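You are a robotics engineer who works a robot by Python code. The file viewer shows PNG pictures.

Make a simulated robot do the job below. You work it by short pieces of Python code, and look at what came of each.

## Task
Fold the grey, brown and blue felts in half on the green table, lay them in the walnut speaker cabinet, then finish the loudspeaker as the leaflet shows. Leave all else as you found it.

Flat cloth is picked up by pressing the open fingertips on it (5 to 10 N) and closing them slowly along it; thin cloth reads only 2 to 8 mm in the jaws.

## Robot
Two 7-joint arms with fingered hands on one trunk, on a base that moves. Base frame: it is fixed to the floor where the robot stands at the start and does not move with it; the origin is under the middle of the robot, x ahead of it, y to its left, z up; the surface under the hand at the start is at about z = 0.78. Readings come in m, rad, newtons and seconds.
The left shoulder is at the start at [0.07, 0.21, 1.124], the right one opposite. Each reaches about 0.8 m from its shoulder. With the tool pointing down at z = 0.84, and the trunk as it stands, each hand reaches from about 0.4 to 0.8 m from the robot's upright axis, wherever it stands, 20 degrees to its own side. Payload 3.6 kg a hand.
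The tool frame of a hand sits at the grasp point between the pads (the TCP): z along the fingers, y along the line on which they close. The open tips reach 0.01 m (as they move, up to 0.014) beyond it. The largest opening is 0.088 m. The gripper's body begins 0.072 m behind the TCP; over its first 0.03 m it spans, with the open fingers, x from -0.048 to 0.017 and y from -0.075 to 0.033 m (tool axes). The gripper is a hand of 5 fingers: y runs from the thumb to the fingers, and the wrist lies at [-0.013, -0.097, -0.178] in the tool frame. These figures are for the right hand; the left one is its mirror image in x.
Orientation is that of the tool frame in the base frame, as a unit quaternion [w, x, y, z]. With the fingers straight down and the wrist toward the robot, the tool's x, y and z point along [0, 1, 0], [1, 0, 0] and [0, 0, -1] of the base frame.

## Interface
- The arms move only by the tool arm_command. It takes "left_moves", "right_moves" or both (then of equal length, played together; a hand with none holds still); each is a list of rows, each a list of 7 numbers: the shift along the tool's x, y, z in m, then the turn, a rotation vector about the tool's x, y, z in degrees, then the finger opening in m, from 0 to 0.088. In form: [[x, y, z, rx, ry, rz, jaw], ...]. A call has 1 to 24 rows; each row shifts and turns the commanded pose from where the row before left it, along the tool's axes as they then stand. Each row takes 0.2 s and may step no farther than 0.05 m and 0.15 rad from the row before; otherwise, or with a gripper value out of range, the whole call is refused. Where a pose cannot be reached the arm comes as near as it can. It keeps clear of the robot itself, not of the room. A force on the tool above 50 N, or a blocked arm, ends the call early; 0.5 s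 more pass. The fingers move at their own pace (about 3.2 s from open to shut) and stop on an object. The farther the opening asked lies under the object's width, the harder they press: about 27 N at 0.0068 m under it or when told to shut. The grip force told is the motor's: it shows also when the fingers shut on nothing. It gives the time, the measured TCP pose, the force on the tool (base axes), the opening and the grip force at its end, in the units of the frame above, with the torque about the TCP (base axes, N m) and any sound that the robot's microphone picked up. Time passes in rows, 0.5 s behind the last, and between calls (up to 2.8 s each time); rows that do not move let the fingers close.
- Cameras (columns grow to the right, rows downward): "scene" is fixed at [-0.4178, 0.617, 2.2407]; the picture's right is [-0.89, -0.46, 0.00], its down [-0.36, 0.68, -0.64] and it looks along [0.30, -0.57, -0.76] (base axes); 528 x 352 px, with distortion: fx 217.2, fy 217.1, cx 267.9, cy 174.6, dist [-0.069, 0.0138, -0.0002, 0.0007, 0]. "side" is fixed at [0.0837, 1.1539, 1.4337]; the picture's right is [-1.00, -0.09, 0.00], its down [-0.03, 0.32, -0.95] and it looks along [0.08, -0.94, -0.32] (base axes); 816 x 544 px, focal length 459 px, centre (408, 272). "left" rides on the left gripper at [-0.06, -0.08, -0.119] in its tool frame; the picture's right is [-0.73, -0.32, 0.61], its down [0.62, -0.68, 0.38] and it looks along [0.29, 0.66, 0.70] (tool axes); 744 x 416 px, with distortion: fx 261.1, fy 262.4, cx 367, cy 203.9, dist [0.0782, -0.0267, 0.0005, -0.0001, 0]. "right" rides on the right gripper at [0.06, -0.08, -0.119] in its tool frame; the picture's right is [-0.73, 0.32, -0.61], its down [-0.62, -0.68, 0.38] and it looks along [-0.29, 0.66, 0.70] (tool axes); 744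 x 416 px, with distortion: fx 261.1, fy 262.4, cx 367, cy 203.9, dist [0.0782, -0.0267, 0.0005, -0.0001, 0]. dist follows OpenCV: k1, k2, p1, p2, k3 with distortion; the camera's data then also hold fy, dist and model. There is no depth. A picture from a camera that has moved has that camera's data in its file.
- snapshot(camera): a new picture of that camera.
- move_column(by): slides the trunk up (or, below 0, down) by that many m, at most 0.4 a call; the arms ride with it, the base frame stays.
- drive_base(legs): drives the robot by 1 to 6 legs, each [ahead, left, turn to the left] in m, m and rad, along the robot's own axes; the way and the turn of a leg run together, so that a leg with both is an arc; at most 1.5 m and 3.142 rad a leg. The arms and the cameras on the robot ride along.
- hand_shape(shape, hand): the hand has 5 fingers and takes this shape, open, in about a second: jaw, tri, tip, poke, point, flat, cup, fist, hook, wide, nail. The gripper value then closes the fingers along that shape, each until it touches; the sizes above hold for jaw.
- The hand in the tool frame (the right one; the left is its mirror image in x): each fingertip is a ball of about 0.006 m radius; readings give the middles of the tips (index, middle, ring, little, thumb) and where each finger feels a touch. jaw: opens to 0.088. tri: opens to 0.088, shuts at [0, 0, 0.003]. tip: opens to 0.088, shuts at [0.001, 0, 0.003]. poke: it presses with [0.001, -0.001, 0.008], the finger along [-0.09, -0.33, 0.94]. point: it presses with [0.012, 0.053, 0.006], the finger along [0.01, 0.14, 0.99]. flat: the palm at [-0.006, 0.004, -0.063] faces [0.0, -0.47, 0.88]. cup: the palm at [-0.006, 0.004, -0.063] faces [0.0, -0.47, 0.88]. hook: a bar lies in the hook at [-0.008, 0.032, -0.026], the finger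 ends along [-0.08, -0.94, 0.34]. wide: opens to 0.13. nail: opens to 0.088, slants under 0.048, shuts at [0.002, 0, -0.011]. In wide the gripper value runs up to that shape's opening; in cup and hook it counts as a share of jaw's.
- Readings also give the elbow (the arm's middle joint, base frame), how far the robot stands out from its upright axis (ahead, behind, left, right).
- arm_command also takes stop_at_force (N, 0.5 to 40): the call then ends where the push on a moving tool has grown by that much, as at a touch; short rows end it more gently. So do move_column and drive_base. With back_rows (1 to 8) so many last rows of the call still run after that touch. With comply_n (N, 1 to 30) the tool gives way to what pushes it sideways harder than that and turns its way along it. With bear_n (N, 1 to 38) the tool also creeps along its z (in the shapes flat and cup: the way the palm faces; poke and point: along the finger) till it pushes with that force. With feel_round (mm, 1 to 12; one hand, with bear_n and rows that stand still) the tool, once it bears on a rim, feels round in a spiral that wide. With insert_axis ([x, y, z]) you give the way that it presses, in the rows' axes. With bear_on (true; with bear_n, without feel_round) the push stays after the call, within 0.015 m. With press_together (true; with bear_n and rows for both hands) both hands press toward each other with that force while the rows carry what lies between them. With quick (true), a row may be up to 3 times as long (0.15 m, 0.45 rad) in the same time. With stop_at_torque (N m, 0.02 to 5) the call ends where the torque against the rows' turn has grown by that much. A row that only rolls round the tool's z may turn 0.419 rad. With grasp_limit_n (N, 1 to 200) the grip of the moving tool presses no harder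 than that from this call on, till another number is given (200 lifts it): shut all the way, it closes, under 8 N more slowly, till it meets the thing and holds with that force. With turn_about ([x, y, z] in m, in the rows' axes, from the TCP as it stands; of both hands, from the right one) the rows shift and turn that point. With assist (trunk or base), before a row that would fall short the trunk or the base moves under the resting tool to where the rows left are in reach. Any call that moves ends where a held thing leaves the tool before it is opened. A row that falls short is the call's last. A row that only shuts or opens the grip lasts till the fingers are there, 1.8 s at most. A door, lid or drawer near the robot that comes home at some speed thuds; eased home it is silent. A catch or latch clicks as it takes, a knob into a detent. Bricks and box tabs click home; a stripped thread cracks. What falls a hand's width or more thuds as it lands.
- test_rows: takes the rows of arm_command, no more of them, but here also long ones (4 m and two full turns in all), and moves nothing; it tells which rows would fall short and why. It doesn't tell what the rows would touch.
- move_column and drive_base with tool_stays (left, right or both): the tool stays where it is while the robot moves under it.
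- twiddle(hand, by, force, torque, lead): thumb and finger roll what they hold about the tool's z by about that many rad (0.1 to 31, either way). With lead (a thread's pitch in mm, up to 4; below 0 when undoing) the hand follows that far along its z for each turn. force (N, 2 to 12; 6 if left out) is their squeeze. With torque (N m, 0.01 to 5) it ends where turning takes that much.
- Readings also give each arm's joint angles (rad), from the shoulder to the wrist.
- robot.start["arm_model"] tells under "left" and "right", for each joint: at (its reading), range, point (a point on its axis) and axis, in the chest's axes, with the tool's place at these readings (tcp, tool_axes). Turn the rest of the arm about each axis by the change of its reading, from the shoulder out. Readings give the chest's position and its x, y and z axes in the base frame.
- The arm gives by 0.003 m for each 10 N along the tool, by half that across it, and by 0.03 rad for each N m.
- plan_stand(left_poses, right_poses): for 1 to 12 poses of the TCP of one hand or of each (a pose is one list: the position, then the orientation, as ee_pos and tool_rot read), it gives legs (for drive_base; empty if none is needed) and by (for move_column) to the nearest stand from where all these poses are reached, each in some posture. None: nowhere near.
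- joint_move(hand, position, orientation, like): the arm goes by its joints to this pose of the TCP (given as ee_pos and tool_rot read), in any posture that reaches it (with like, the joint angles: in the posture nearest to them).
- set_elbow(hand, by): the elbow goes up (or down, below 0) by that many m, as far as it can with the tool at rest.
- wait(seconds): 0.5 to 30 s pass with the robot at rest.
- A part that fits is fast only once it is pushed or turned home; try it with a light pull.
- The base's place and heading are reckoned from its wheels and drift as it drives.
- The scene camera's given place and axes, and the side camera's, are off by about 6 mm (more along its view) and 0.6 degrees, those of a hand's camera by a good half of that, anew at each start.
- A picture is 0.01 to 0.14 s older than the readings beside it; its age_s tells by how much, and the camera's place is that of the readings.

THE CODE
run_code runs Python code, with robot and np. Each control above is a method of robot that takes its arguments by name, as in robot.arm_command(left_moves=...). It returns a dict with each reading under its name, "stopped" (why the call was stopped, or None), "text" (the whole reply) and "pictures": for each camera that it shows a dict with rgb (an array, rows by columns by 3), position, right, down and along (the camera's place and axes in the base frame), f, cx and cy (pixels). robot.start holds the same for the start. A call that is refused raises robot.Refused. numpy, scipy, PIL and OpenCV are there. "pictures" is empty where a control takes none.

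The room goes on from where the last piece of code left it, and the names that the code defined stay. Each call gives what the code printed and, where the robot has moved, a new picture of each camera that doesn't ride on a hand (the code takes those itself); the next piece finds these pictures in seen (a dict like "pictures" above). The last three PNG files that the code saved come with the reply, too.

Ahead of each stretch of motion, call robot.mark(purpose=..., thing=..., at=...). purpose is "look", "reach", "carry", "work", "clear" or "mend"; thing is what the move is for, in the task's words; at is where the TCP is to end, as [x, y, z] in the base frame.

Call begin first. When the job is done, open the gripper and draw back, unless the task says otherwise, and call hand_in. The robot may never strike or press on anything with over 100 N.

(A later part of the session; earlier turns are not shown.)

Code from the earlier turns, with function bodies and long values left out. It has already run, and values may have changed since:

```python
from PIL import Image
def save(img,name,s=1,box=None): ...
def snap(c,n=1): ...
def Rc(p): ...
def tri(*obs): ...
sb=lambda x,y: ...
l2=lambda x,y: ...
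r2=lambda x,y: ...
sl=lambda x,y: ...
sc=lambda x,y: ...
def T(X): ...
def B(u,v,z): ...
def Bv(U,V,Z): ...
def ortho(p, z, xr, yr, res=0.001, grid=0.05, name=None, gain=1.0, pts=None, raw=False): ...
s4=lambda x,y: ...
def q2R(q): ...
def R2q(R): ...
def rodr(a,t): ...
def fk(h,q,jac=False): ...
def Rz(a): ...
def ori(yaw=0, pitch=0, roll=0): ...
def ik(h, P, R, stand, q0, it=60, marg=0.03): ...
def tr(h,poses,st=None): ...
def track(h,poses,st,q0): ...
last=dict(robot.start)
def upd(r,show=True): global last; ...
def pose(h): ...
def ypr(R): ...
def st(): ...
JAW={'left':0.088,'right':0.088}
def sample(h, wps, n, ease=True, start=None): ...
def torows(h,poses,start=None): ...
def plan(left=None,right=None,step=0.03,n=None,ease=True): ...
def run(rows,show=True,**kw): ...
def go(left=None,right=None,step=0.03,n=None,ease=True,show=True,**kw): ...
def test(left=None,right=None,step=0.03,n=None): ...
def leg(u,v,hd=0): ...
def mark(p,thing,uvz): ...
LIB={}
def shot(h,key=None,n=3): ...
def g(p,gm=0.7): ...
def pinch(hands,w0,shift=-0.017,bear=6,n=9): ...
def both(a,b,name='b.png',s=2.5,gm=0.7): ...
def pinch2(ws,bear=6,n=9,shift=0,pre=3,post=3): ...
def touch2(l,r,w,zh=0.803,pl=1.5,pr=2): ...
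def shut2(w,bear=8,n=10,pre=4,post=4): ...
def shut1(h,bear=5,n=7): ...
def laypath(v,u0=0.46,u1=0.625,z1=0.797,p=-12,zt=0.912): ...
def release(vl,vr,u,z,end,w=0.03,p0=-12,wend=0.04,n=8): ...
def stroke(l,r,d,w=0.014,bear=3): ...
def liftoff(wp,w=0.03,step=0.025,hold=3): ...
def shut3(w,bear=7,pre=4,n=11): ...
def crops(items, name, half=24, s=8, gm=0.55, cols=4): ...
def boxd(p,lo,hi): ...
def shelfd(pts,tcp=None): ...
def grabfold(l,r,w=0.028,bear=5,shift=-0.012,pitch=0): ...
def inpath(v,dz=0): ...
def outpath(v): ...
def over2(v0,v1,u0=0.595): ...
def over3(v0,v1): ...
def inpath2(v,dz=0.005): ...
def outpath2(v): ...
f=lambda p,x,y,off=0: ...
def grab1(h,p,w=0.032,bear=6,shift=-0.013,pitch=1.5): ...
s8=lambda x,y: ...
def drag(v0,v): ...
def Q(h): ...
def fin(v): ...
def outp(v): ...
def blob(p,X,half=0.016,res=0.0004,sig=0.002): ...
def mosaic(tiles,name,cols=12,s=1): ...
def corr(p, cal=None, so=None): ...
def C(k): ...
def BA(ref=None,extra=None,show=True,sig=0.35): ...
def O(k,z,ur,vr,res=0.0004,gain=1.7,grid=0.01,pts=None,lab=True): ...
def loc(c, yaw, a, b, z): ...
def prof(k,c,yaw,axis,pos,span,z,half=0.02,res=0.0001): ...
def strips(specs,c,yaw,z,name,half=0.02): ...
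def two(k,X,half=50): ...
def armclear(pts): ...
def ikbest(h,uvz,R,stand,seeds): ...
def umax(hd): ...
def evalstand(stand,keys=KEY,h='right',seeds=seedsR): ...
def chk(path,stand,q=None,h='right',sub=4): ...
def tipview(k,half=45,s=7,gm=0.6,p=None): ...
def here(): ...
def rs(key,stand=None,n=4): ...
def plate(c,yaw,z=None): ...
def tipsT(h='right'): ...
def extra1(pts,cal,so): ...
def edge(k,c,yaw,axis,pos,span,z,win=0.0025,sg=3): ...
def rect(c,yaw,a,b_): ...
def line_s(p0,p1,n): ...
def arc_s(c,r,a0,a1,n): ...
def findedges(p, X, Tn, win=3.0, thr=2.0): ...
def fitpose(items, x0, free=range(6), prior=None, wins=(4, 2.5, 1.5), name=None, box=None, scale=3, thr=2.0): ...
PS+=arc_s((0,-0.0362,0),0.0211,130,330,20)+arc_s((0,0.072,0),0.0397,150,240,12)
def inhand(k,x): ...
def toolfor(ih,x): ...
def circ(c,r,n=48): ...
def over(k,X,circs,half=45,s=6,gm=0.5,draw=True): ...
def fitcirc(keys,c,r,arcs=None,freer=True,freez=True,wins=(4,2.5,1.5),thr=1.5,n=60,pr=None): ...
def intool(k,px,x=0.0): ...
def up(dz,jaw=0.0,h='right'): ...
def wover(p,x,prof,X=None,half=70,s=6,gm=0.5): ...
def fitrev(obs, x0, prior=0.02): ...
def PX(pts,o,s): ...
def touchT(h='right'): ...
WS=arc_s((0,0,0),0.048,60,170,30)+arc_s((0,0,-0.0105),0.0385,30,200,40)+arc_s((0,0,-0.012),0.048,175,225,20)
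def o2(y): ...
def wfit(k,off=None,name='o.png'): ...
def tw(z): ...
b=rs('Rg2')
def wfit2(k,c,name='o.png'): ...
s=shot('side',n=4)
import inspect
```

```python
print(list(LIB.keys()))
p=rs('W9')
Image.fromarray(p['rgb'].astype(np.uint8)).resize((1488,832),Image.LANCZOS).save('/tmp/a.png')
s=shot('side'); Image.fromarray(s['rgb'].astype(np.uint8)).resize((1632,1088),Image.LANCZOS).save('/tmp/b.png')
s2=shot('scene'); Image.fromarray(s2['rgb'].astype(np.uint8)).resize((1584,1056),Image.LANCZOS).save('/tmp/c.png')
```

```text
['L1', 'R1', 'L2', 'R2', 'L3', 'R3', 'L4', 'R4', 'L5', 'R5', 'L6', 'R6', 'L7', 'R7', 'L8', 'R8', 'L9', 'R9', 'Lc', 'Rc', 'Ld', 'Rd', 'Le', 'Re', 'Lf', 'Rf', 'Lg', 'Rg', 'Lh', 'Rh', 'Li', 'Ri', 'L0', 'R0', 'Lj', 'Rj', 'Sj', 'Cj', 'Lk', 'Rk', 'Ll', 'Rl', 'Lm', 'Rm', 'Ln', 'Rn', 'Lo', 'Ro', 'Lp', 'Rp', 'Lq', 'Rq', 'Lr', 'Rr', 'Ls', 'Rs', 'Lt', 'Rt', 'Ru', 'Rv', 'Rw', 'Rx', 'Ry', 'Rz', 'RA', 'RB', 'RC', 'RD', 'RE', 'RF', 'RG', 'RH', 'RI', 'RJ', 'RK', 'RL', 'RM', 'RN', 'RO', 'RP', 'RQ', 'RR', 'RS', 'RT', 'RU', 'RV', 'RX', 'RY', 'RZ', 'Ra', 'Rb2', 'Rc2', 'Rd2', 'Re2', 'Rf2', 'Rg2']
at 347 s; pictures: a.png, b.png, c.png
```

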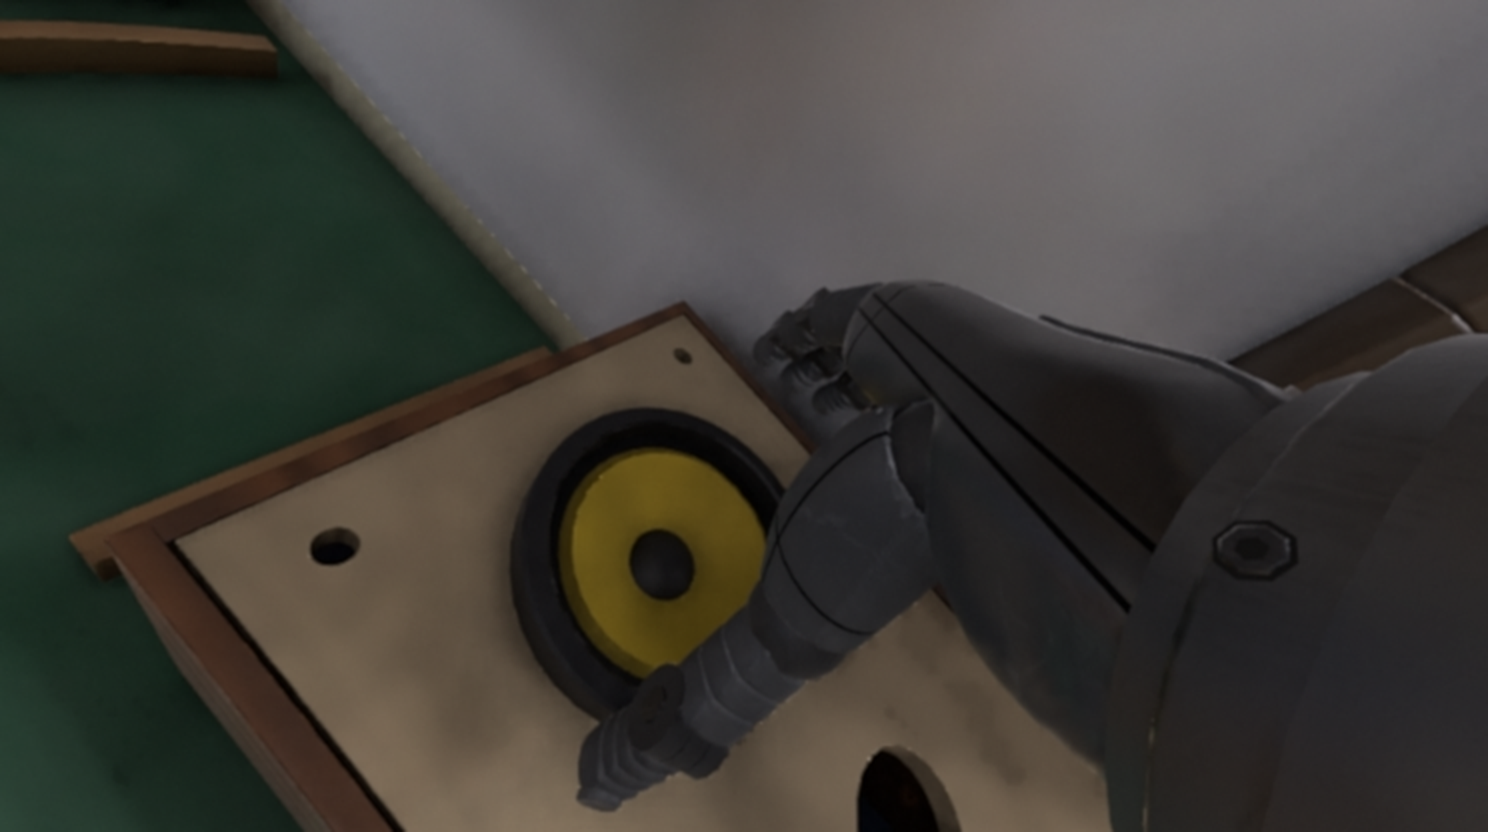

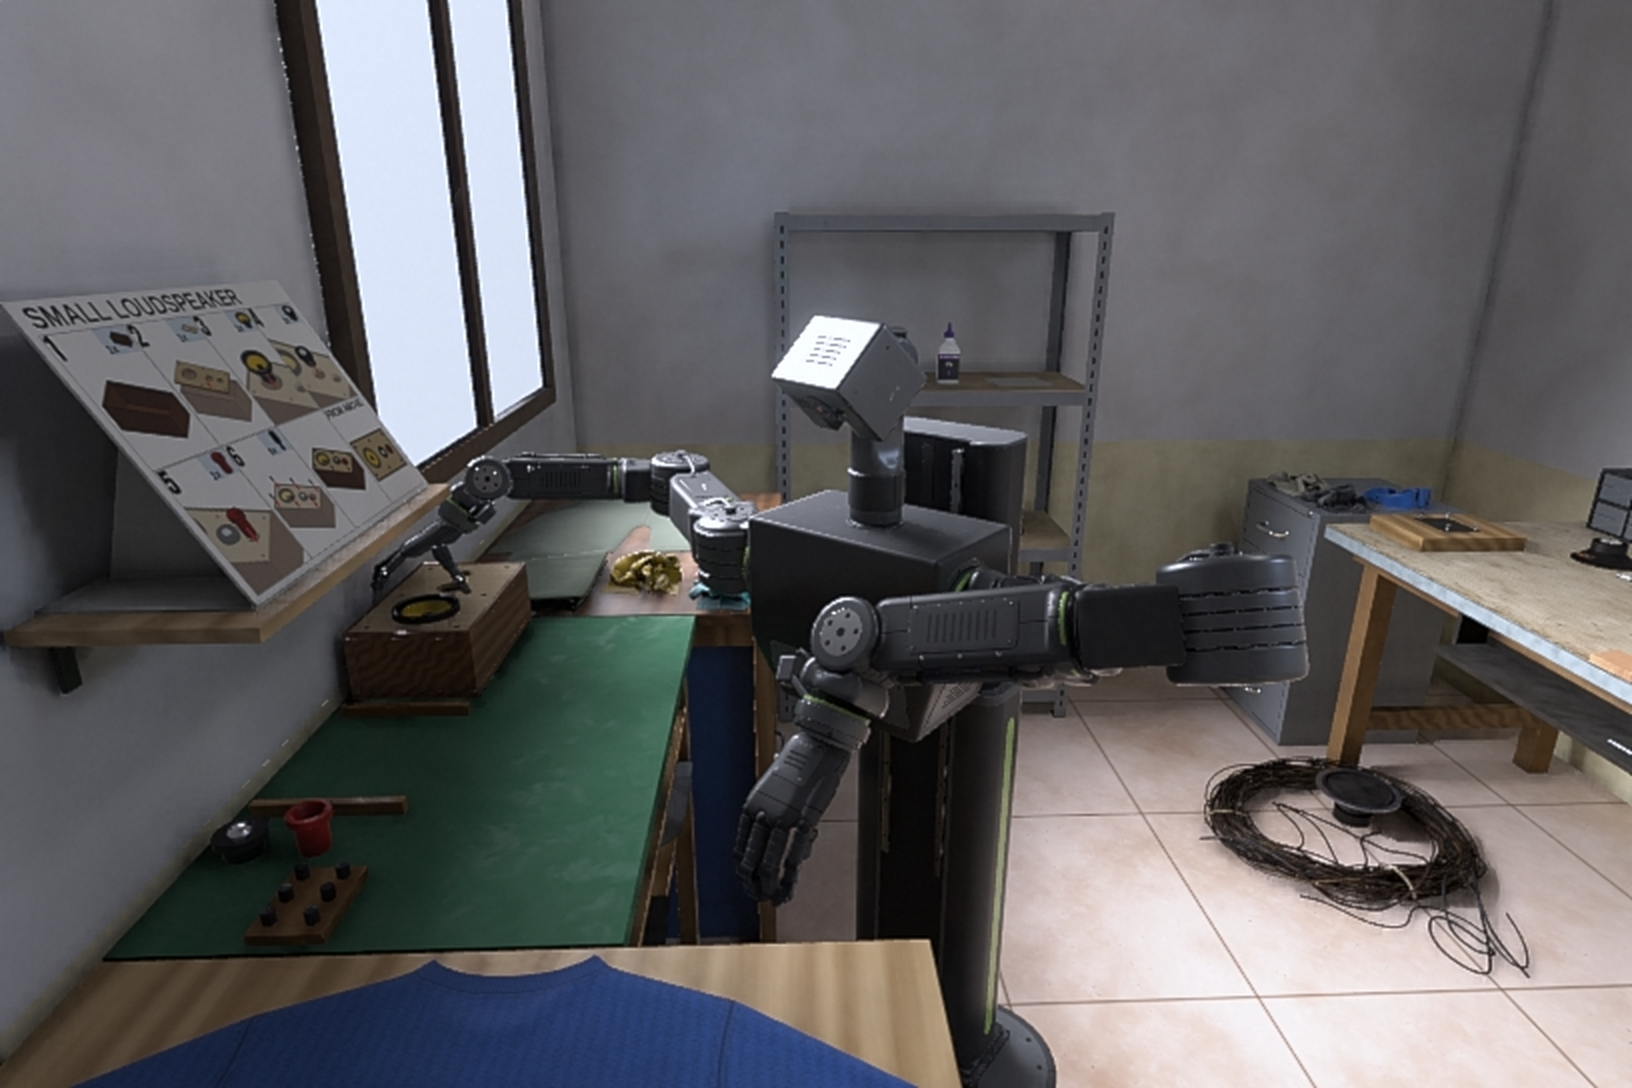

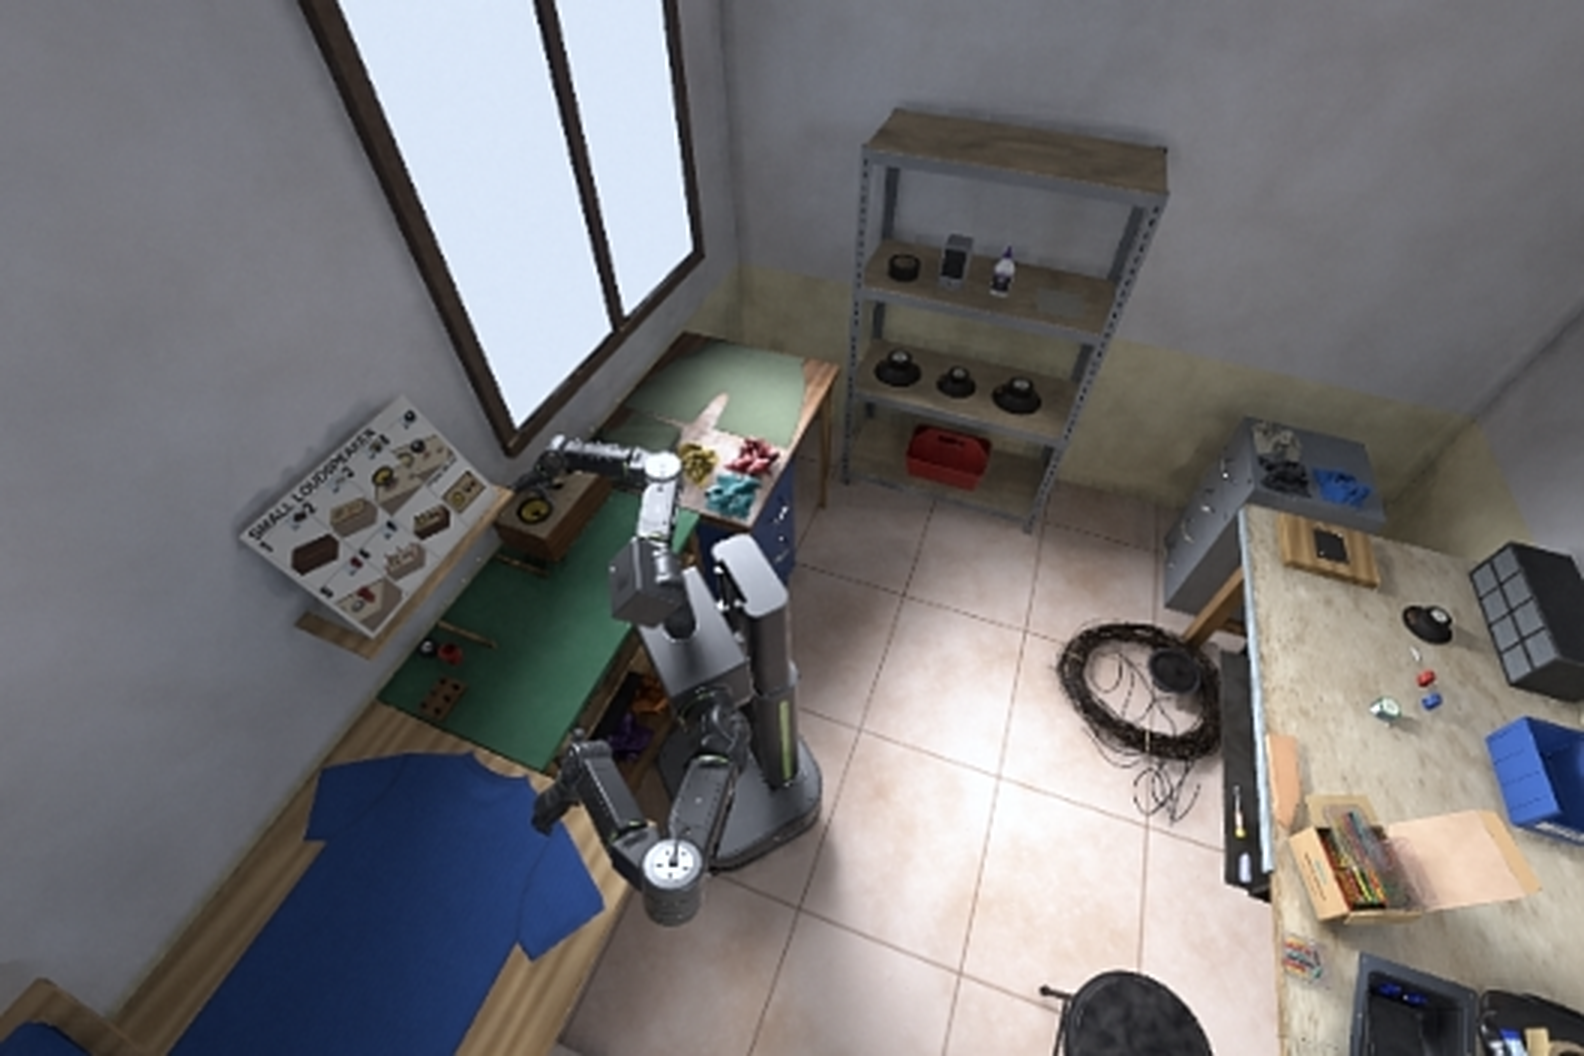

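```python
c=(0.7777,-0.183)
a=over('W9',(c[0],c[1],0.895),[((c[0],c[1],0.888),0.048),((c[0],c[1],0.9005),0.048),((c[0],c[1],0.9005),0.0415)],half=95,s=5,gm=0.45)
b=over('W9',(c[0],c[1],0.895),[],half=95,s=5,gm=0.45)
Image.fromarray(np.hstack([a,b])).save('/tmp/a.png')
s=shot('side',None,8)
save(g(s,0.8),'/tmp/b.png',5,(0,130,230,320))
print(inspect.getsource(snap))
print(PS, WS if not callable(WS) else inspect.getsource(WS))
```

```text
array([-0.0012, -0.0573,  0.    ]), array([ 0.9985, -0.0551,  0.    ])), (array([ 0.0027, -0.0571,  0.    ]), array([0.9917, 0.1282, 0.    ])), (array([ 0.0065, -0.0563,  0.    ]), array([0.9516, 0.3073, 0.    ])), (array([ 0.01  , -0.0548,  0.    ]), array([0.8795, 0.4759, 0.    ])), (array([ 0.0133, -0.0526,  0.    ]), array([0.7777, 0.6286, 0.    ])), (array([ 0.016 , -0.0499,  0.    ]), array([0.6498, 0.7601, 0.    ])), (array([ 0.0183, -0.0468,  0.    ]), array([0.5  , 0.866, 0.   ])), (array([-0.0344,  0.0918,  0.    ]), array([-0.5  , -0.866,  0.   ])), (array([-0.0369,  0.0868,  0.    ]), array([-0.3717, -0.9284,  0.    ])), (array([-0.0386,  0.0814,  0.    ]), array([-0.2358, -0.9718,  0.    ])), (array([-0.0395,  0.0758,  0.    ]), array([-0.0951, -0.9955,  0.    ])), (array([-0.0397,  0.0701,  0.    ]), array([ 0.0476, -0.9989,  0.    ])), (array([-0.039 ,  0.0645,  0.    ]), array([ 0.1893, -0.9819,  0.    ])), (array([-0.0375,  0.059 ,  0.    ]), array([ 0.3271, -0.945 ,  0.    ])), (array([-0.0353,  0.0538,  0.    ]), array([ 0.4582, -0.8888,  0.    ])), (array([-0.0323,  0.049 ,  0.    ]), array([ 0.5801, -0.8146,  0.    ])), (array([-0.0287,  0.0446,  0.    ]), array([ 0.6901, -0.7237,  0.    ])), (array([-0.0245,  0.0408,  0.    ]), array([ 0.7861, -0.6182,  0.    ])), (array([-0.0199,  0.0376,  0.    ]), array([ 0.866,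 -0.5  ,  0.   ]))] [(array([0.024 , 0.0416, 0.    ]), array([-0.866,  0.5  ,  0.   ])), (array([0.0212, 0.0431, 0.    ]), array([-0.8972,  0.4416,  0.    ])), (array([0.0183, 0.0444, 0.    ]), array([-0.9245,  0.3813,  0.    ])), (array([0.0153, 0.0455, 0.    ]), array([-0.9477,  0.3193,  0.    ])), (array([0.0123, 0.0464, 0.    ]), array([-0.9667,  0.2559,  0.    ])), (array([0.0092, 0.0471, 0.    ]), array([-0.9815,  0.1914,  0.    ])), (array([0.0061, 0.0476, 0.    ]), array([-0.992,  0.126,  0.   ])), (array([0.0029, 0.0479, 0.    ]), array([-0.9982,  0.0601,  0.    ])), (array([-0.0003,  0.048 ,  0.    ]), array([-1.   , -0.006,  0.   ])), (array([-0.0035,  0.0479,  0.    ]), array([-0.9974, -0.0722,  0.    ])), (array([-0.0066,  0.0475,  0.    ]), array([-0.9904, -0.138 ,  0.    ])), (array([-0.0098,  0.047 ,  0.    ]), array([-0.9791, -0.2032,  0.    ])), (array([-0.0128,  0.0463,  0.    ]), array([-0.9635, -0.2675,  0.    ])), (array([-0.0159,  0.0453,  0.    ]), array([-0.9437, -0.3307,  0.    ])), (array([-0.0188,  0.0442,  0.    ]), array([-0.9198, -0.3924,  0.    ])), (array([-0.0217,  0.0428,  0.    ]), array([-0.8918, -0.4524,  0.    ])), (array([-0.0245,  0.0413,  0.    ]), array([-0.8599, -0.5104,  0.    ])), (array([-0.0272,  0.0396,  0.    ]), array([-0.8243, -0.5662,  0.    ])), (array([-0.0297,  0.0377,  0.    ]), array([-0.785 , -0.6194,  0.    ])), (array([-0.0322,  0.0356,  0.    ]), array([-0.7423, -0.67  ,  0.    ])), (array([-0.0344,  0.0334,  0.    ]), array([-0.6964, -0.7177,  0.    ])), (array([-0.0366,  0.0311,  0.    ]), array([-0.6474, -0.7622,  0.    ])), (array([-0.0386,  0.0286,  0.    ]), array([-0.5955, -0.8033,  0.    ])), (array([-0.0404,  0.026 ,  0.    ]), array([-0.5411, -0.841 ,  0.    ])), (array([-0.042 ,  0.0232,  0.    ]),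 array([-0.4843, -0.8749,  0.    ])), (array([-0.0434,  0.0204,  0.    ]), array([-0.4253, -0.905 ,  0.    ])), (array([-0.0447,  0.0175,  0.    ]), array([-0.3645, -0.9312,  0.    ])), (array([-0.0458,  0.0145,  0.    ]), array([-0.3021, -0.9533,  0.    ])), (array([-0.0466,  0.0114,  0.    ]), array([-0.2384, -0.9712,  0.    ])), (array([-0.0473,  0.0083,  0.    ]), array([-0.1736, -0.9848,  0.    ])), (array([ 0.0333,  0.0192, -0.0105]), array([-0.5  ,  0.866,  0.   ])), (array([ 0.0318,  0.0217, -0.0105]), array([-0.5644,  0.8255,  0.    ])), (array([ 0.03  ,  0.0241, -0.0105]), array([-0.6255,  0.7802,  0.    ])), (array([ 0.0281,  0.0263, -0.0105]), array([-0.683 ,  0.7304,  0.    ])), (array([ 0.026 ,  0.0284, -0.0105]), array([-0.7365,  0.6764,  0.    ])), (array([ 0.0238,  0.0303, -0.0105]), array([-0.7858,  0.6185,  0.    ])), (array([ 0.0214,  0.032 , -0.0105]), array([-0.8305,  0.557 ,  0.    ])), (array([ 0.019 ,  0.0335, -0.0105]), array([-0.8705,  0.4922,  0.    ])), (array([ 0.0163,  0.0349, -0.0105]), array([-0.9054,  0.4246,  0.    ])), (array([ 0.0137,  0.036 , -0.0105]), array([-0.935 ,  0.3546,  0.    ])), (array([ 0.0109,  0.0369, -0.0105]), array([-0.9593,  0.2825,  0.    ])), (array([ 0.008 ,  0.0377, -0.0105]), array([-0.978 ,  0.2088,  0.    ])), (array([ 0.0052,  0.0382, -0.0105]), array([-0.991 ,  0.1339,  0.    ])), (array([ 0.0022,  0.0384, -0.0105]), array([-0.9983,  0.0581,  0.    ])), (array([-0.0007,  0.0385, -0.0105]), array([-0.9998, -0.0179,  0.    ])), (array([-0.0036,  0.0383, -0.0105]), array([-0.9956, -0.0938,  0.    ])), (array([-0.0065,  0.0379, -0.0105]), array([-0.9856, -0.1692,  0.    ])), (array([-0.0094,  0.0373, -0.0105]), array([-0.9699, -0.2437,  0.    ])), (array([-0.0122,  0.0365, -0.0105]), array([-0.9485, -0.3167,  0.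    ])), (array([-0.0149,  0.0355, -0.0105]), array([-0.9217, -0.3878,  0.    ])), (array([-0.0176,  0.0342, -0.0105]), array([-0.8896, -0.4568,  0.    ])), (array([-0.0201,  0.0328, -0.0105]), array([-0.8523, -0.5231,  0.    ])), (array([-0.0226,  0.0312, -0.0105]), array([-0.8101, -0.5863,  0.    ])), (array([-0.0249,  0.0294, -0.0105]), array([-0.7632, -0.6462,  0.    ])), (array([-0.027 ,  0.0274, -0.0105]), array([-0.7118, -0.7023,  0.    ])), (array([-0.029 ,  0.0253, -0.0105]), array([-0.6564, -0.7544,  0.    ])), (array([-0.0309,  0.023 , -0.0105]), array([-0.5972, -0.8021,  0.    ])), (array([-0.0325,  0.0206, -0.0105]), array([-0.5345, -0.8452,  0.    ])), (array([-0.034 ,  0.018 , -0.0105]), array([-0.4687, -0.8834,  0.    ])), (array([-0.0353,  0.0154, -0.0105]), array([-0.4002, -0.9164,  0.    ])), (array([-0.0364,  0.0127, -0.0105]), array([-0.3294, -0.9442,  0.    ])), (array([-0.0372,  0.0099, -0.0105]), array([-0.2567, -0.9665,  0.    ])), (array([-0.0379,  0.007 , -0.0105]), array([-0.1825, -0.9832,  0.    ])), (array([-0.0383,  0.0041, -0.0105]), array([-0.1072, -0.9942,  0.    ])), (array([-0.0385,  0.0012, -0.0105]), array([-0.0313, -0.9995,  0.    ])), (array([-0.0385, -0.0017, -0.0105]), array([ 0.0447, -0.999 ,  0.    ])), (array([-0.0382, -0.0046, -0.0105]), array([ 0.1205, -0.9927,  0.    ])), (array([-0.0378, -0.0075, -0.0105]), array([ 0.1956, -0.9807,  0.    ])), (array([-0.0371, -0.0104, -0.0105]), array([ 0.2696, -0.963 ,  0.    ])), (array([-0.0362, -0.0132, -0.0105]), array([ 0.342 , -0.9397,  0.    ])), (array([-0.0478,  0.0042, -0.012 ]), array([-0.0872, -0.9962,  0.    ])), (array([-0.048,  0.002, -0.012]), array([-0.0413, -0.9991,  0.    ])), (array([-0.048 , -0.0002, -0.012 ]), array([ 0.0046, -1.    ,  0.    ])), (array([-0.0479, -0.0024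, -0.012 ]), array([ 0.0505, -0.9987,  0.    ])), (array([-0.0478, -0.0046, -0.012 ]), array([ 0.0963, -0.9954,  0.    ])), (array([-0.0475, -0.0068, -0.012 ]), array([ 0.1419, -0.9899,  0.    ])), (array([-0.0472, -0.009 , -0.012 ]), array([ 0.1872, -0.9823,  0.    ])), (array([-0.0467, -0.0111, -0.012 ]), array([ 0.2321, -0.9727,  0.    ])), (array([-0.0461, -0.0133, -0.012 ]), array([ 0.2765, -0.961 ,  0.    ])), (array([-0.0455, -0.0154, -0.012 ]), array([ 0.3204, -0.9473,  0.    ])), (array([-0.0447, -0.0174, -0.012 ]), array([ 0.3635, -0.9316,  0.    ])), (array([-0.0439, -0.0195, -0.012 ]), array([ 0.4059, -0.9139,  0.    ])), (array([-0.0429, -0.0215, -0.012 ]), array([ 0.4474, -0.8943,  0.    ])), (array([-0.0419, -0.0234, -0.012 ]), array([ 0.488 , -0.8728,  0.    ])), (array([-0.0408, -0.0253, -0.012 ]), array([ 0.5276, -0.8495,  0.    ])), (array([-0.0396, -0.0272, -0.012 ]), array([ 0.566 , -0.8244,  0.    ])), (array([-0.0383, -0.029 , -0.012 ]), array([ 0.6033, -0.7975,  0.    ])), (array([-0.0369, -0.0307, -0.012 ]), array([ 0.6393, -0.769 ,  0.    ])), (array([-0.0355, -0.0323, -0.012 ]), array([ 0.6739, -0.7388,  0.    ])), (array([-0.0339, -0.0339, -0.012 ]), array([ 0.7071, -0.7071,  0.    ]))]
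at 347 s; pictures: a.png, b.png
```

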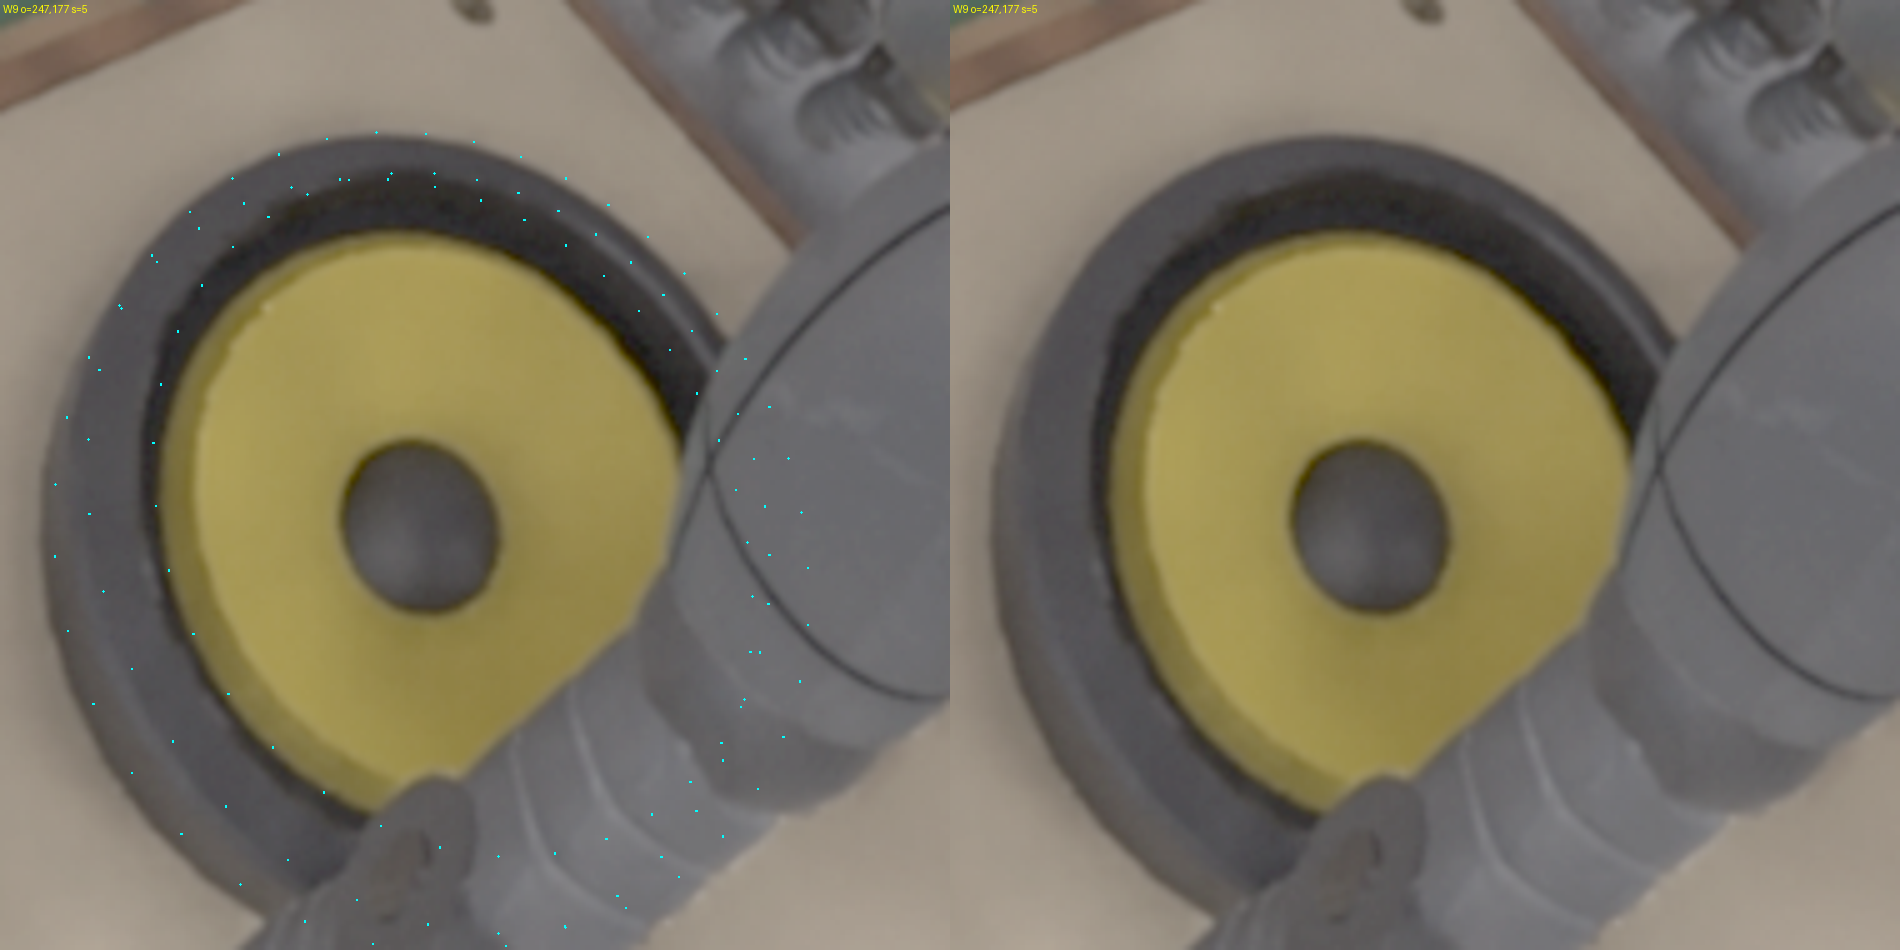

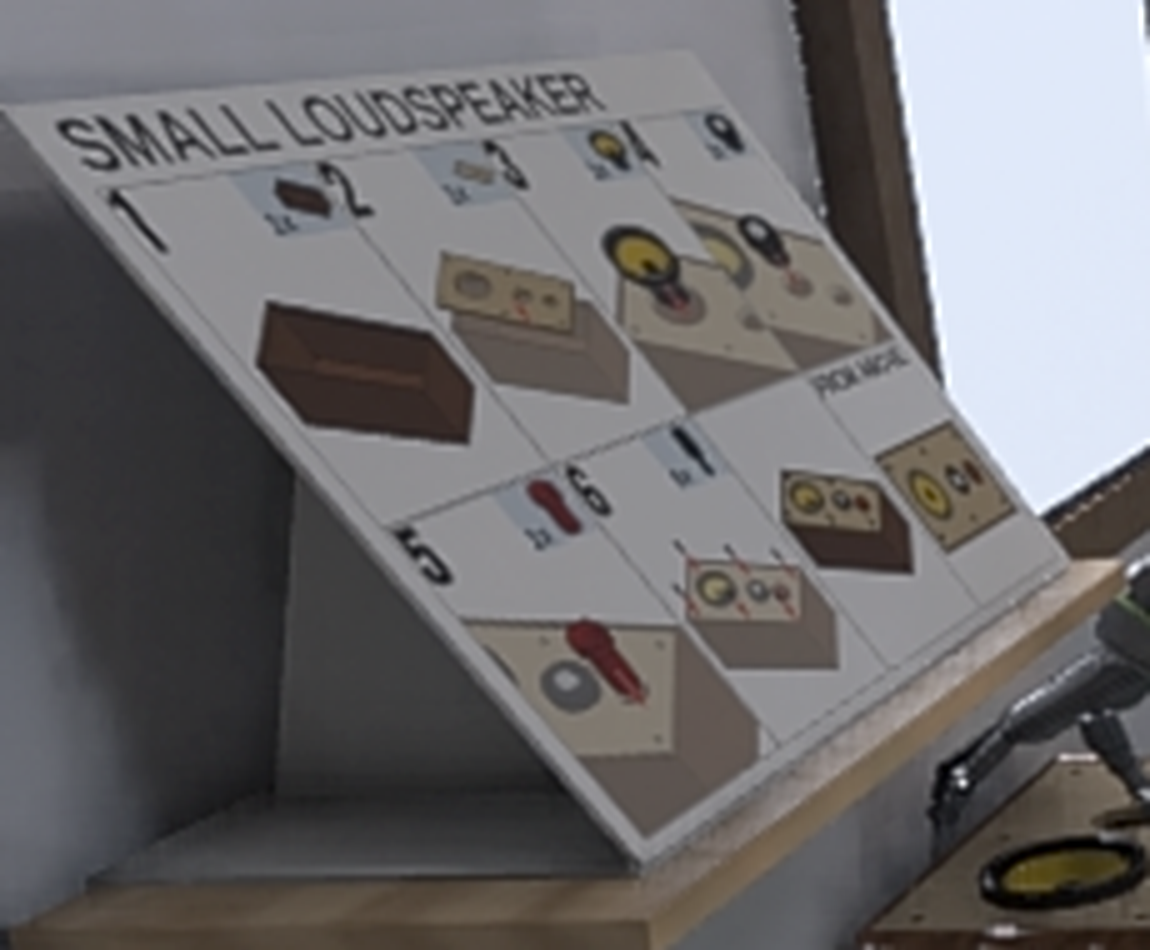

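```python
for k in ['W9','Rg2']:
    try:
        x=fitcirc([k],(0.7777,-0.183,0.9005),0.048,arcs=[(-10,170)],freer=False,freez=True)
    except Exception as e: print(e)
x=fitpose([(C('W9'),WS)],np.array([0.7777,-0.183,0.9005,0,0,0]),free=[0,1,2,3,4]); print(x)
```

```text
circle [ 0.7752 -0.1827  0.9016  0.048 ] n 62 med 0.07
circle [ 0.7752 -0.1827  0.9016  0.048 ] n 62 med 0.09
pose [ 0.7693 -0.1851  0.9205] [-9.55  7.24  0.  ] sd mm [0.22 0.08 0.63] [0.6  0.27 0.  ] n 60 med px 0.24
[ 0.7693 -0.1851  0.9205 -0.1667  0.1263  0.    ]
at 347 s; pictures: none, as the robot has not moved
```

```python
mark('work','woofer',(0.7768,-0.183,0.909))
r=go(right=[((0.7768,-0.183,0.9165),ori(20,0,0),0.078)],n=7)
print(tipsT().round(4)); print(last['right_fingertips'])
c=np.array([0.7768,-0.183]); print(np.linalg.norm(tipsT()[:,:2]-c,axis=1).round(4))
```

```text
t 349.1 stopped None base [0.0877 0.0825 1.0463] 49.79
  left [0.2311 0.4796 0.9225] [49.2  0.   0.3] F [-0.2 -0.3 -0.1] w 0.0474 gf 0.0 elb [-0.1   0.54  1.18]
  right [ 0.7771 -0.1832  0.9158] [20.1  0.1  0.2] F [0.  0.3 1.3] w 0.079 gf 0.0 elb [ 0.4  -0.29  1.08]
  | right joints allow a turn about the tool's z of: [2.443, -0.873]
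[[ 0.8154 -0.163   0.9118]
 [ 0.8218 -0.1765  0.9123]
 [ 0.8287 -0.1887  0.916 ]
 [ 0.8328 -0.2007  0.9309]
 [ 0.7354 -0.1981  0.9123]]
[[0.0057, 0.0429, 0.0041], [-0.0091, 0.0442, 0.0036], [-0.0229, 0.0465, -0.0002], [-0.0356, 0.0463, -0.0151], [0.0003, -0.0443, 0.0034]]
[0.0435 0.0454 0.0522 0.0588 0.044 ]
at 349 s; pictures: scene, side
```

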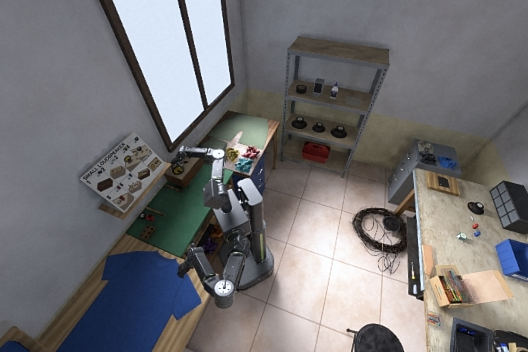

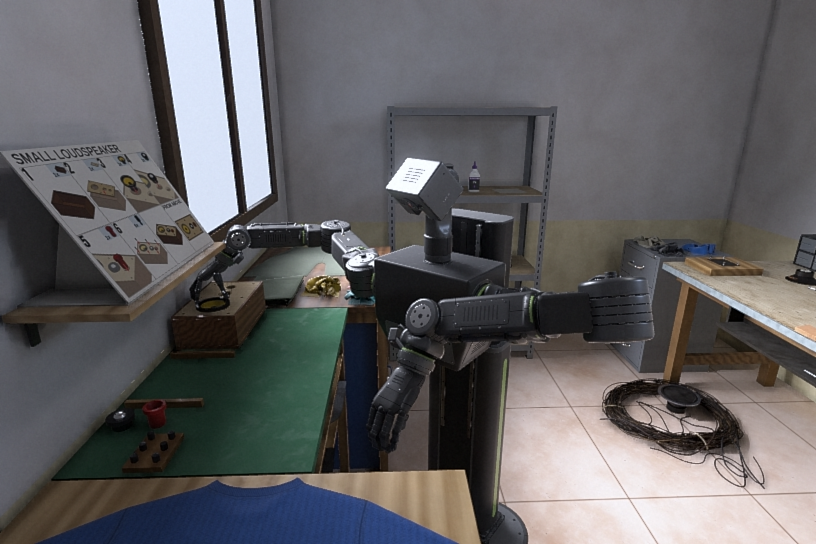

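```python
r=upd(robot.arm_command(right_moves=[[0,0,0.002,0,0,0,0.078]]*2+[[0,0,0,0,0,0,0.078]]*6,bear_n=28,grasp_limit_n=5))
print(r['text']); print(tipsT().round(4)); print(touchT())
p=rs('W10'); 
Image.fromarray(over('W10',(0.777,-0.183,0.895),[],half=95,s=5,gm=0.45)).save('/tmp/a.png')
x=fitcirc(['W10'],(0.7767,-0.183,0.9005),0.048,arcs=[(-10,170)],freer=False,freez=True)
```

```text
t 351.4 stopped None base [0.0876 0.0825 1.0464] 49.79
  left [0.2271 0.4805 0.9225] [49.2  0.1 -0.1] F [-0.2 -0.2 -0.5] w 0.0474 gf 0.0 elb [-0.1   0.54  1.18]
  right [ 0.775  -0.183   0.9088] [20.   2.  -0.2] F [-0.5 -2.5 27. ] w 0.0758 gf 0.0 elb [ 0.4  -0.29  1.08]
  | left_mean force: [-0.32, -0.26, -0.63]
  | right_mean force: [-0.05, -1.51, 23.0]
  | right_touch: [-, [-0.0057, 0.0479, 0.0087], -, -, [-0.0003, -0.0457, 0.0068]]
  | right joints allow a turn about the tool's z of: [2.443, -0.873]
t: 351.4
left_ee_pos: [0.166, 0.5049, 0.9225]
left_tool_rot: [0.001, 0.29, 0.957, 0.001]
left_force: [-0.2, -0.2, -0.5]
left_mean force: [-0.32, -0.26, -0.63]
left_wrist_torque: [0.07, -0.04, -0.01]
left_gripper_width: 0.0474
left_gripper_force: 0.0
left_shape: jaw
left_fingertips: [[-0.005, 0.0308, 0.003], [0.0093, 0.0304, 0.0037], [0.0232, 0.0297, 0.0002], [0.035, 0.032, -0.0101], [-0.0003, -0.0307, 0.0026]]
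left_joint angles: [2.304, 0.911, -2.105, 2.512, -1.927, 1.257, -1.504]
left_elbow: [-0.162, 0.526, 1.175]
right_ee_pos: [0.7917, -0.0858, 0.9088]
right_tool_rot: [0.011, 0.522, 0.853, 0.014]
right_force: [-0.2, -2.5, 27.0]
right_mean force: [-0.05, -1.51, 23.0]
right_wrist_torque: [0.1, -0.59, -0.04]
right_gripper_width: 0.0758
right_gripper_force: 0.0
right_shape: wide
right_fingertips: [[0.0057, 0.0443, 0.0037], [-0.0089, 0.0467, 0.0029], [-0.0229, 0.0465, -0.0002], [-0.0369, 0.0444, -0.0136], [0.0002, -0.0461, 0.0024]]
right_touch: [-, [-0.0057, 0.0479, 0.0087], -, -, [-0.0003, -0.0457, 0.0068]]
right_joint angles: [1.41, 2.18, -1.422, 1.609, 1.696, -0.906, -0.056]
right_elbow: [0.432, -0.238, 1.075]
right joints allow a turn about the tool's z of: [2.443, -0.873]
trunk travel left (down, up): [-0.582, 0.358]
robot x, y, heading: [0.0767, 0.0927, 0.993]
stands out: [0.45, 0.27, 0.51, 0.76]
chest position: [0.0721, 0.0912, 1.0464]
chest axes: [[0.5488, 0.836, 0.0012], [-0.836, 0.5488, -0.0031], [-0.0032, 0.0007, 1.0]]
[[ 0.8148 -0.1625  0.9066]
 [ 0.822  -0.1754  0.9076]
 [ 0.8265 -0.1886  0.9107]
 [ 0.8289 -0.2026  0.9241]
 [ 0.7317 -0.1985  0.9048]]
[None, [0.8223, -0.1719, 0.9018], None, None, [0.7324, -0.1988, 0.9004]]
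circle [ 0.7785 -0.1819  0.898   0.048 ] n 53 med 0.21
at 351 s; pictures: scene, side, a.png
```

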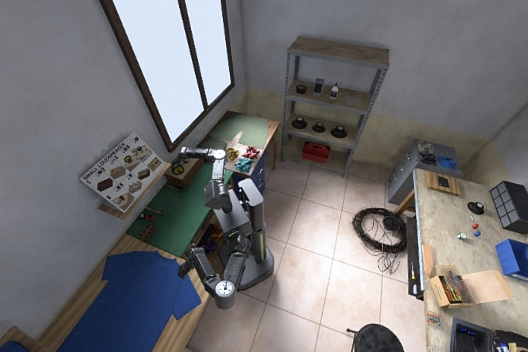

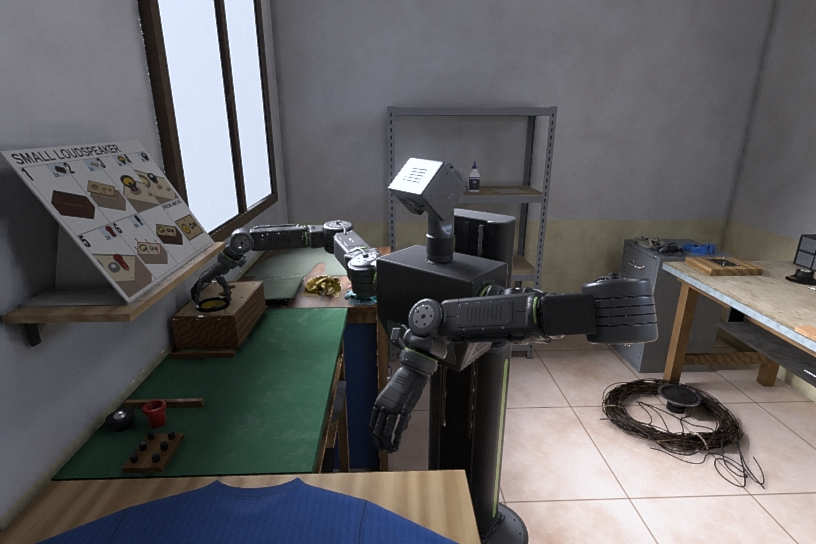

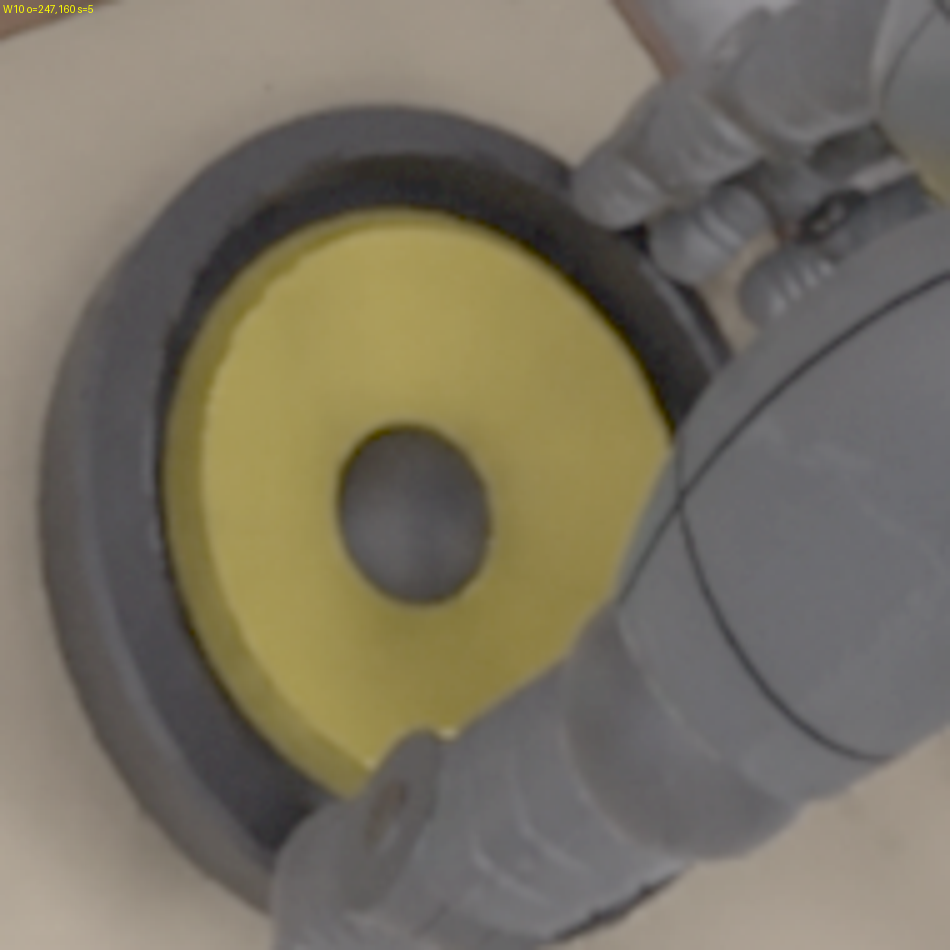

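```python
path=[((0.7768,-0.183,0.91),ori(20,0,0)),((0.768,-0.178,0.932),ori(20,0,0)),((0.715,-0.135,0.94),ori(24)),((0.665,-0.04,0.93),ori(33)),((0.645,0.07,0.90),ori(44)),((0.655,0.19,0.862),ori(58)),((0.72,0.245,0.858),ori(72,0,-4)),((0.80,0.254,0.85),ori(86,0,-9)),((0.834,0.254,0.83),ori(90,0,-10)),((0.834,0.254,0.8065),ori(90,0,-10))]
q=chk(path,here())
```

```text
[ 0.777 -0.183  0.91 ] err 0.0 q [ 1.39  2.17 -1.4   1.59  1.71 -0.95 -0.06] elb [ 0.4  -0.29  1.08] shelf 0.142
[ 0.768 -0.178  0.932] err 0.1 q [ 1.38  2.19 -1.33  1.63  1.7  -1.   -0.03] elb [ 0.4  -0.29  1.08] shelf 0.131
[ 0.715 -0.135  0.94 ] err 0.0 q [ 1.38  2.31 -1.3   1.91  1.68 -1.01  0.09] elb [ 0.36 -0.3   1.09] shelf 0.092
[ 0.665 -0.04   0.93 ] err 0.0 q [ 1.35  2.28 -1.27  2.2   1.6  -0.97  0.29] elb [ 0.37 -0.3   1.09] shelf 0.067
[0.645 0.07  0.9  ] err 0.0 q [ 1.29  2.02 -1.26  2.31  1.4  -0.95  0.51] elb [ 0.45 -0.26  1.09] shelf 0.094
[0.655 0.19  0.862] err 0.0 q [ 1.23  1.59 -1.26  2.14  1.27 -0.96  0.5 ] elb [ 0.54 -0.18  1.05] shelf 0.085
[0.72  0.245 0.858] err 0.0 q [ 1.26  1.34 -1.24  1.75  1.43 -0.97  0.01] elb [ 0.58 -0.12  1.03] shelf 0.062
[0.8   0.254 0.85 ] err 0.0 q [ 1.28  1.16 -1.21  1.29  1.67 -1.   -0.64] elb [ 0.59 -0.07  1.01] shelf 0.07
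[0.834 0.254 0.83 ] err 0.0 q [ 1.27  1.05 -1.19  1.03  1.76 -1.03 -0.92] elb [ 0.59 -0.03  1.01] wall 0.06
[0.834 0.254 0.806] err 0.1 q [ 1.22  1.04 -1.19  1.01  1.77 -0.99 -0.95] elb [ 0.59 -0.03  1.  ] wall 0.06
at 351 s; pictures: none, as the robot has not moved
```

```python
def gos(wps,start,step=0.03,n=None,ease=True,show=True,h='right',**kw):
    s0=(B(*start[0]),start[1])
    if n is None: n=max(2,int(np.ceil(sample(h,wps,None,start=s0)/step)))
    rows={h+'_moves':torows(h,sample(h,wps,n,ease,start=s0),start=s0)}
    return run(rows,show,**kw)
JAW['right']=0.078
mark('reach','tweeter',(0.834,0.254,0.8065))
wps=[((0.7755,-0.1825,0.915),ori(20,0,0),0.078),((0.762,-0.174,0.934),ori(20,0,0),0.078),((0.715,-0.135,0.94),ori(24),0.078),((0.665,-0.04,0.93),ori(33),0.078),((0.645,0.07,0.90),ori(44),0.078),((0.655,0.19,0.862),ori(58),0.078),((0.72,0.245,0.858),ori(72,0,-4),0.078),((0.795,0.253,0.855),ori(85,0,-9),0.078)]
r=gos(wps,((0.7768,-0.183,0.8938),ori(20,0,0)),n=24)
p=rs('T1'); save(g(p,0.6),'/tmp/a.png',2)
```

```text
t 356.8 stopped None base [0.0877 0.0825 1.0464] 49.79
  left [0.2308 0.4799 0.9225] [49.2 -0.   0.1] F [-0.3 -0.1 -0.7] w 0.0474 gf 0.1 elb [-0.1   0.54  1.18]
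  right [0.793  0.2532 0.8576] [85.3  0.2 -8.8] F [-0.4 -0.5  0.8] w 0.0786 gf 0.0 elb [ 0.59 -0.08  1.02]
  | right joints allow a turn about the tool's z of: [1.396, -0.698]
at 357 s; pictures: scene, side, a.png
```

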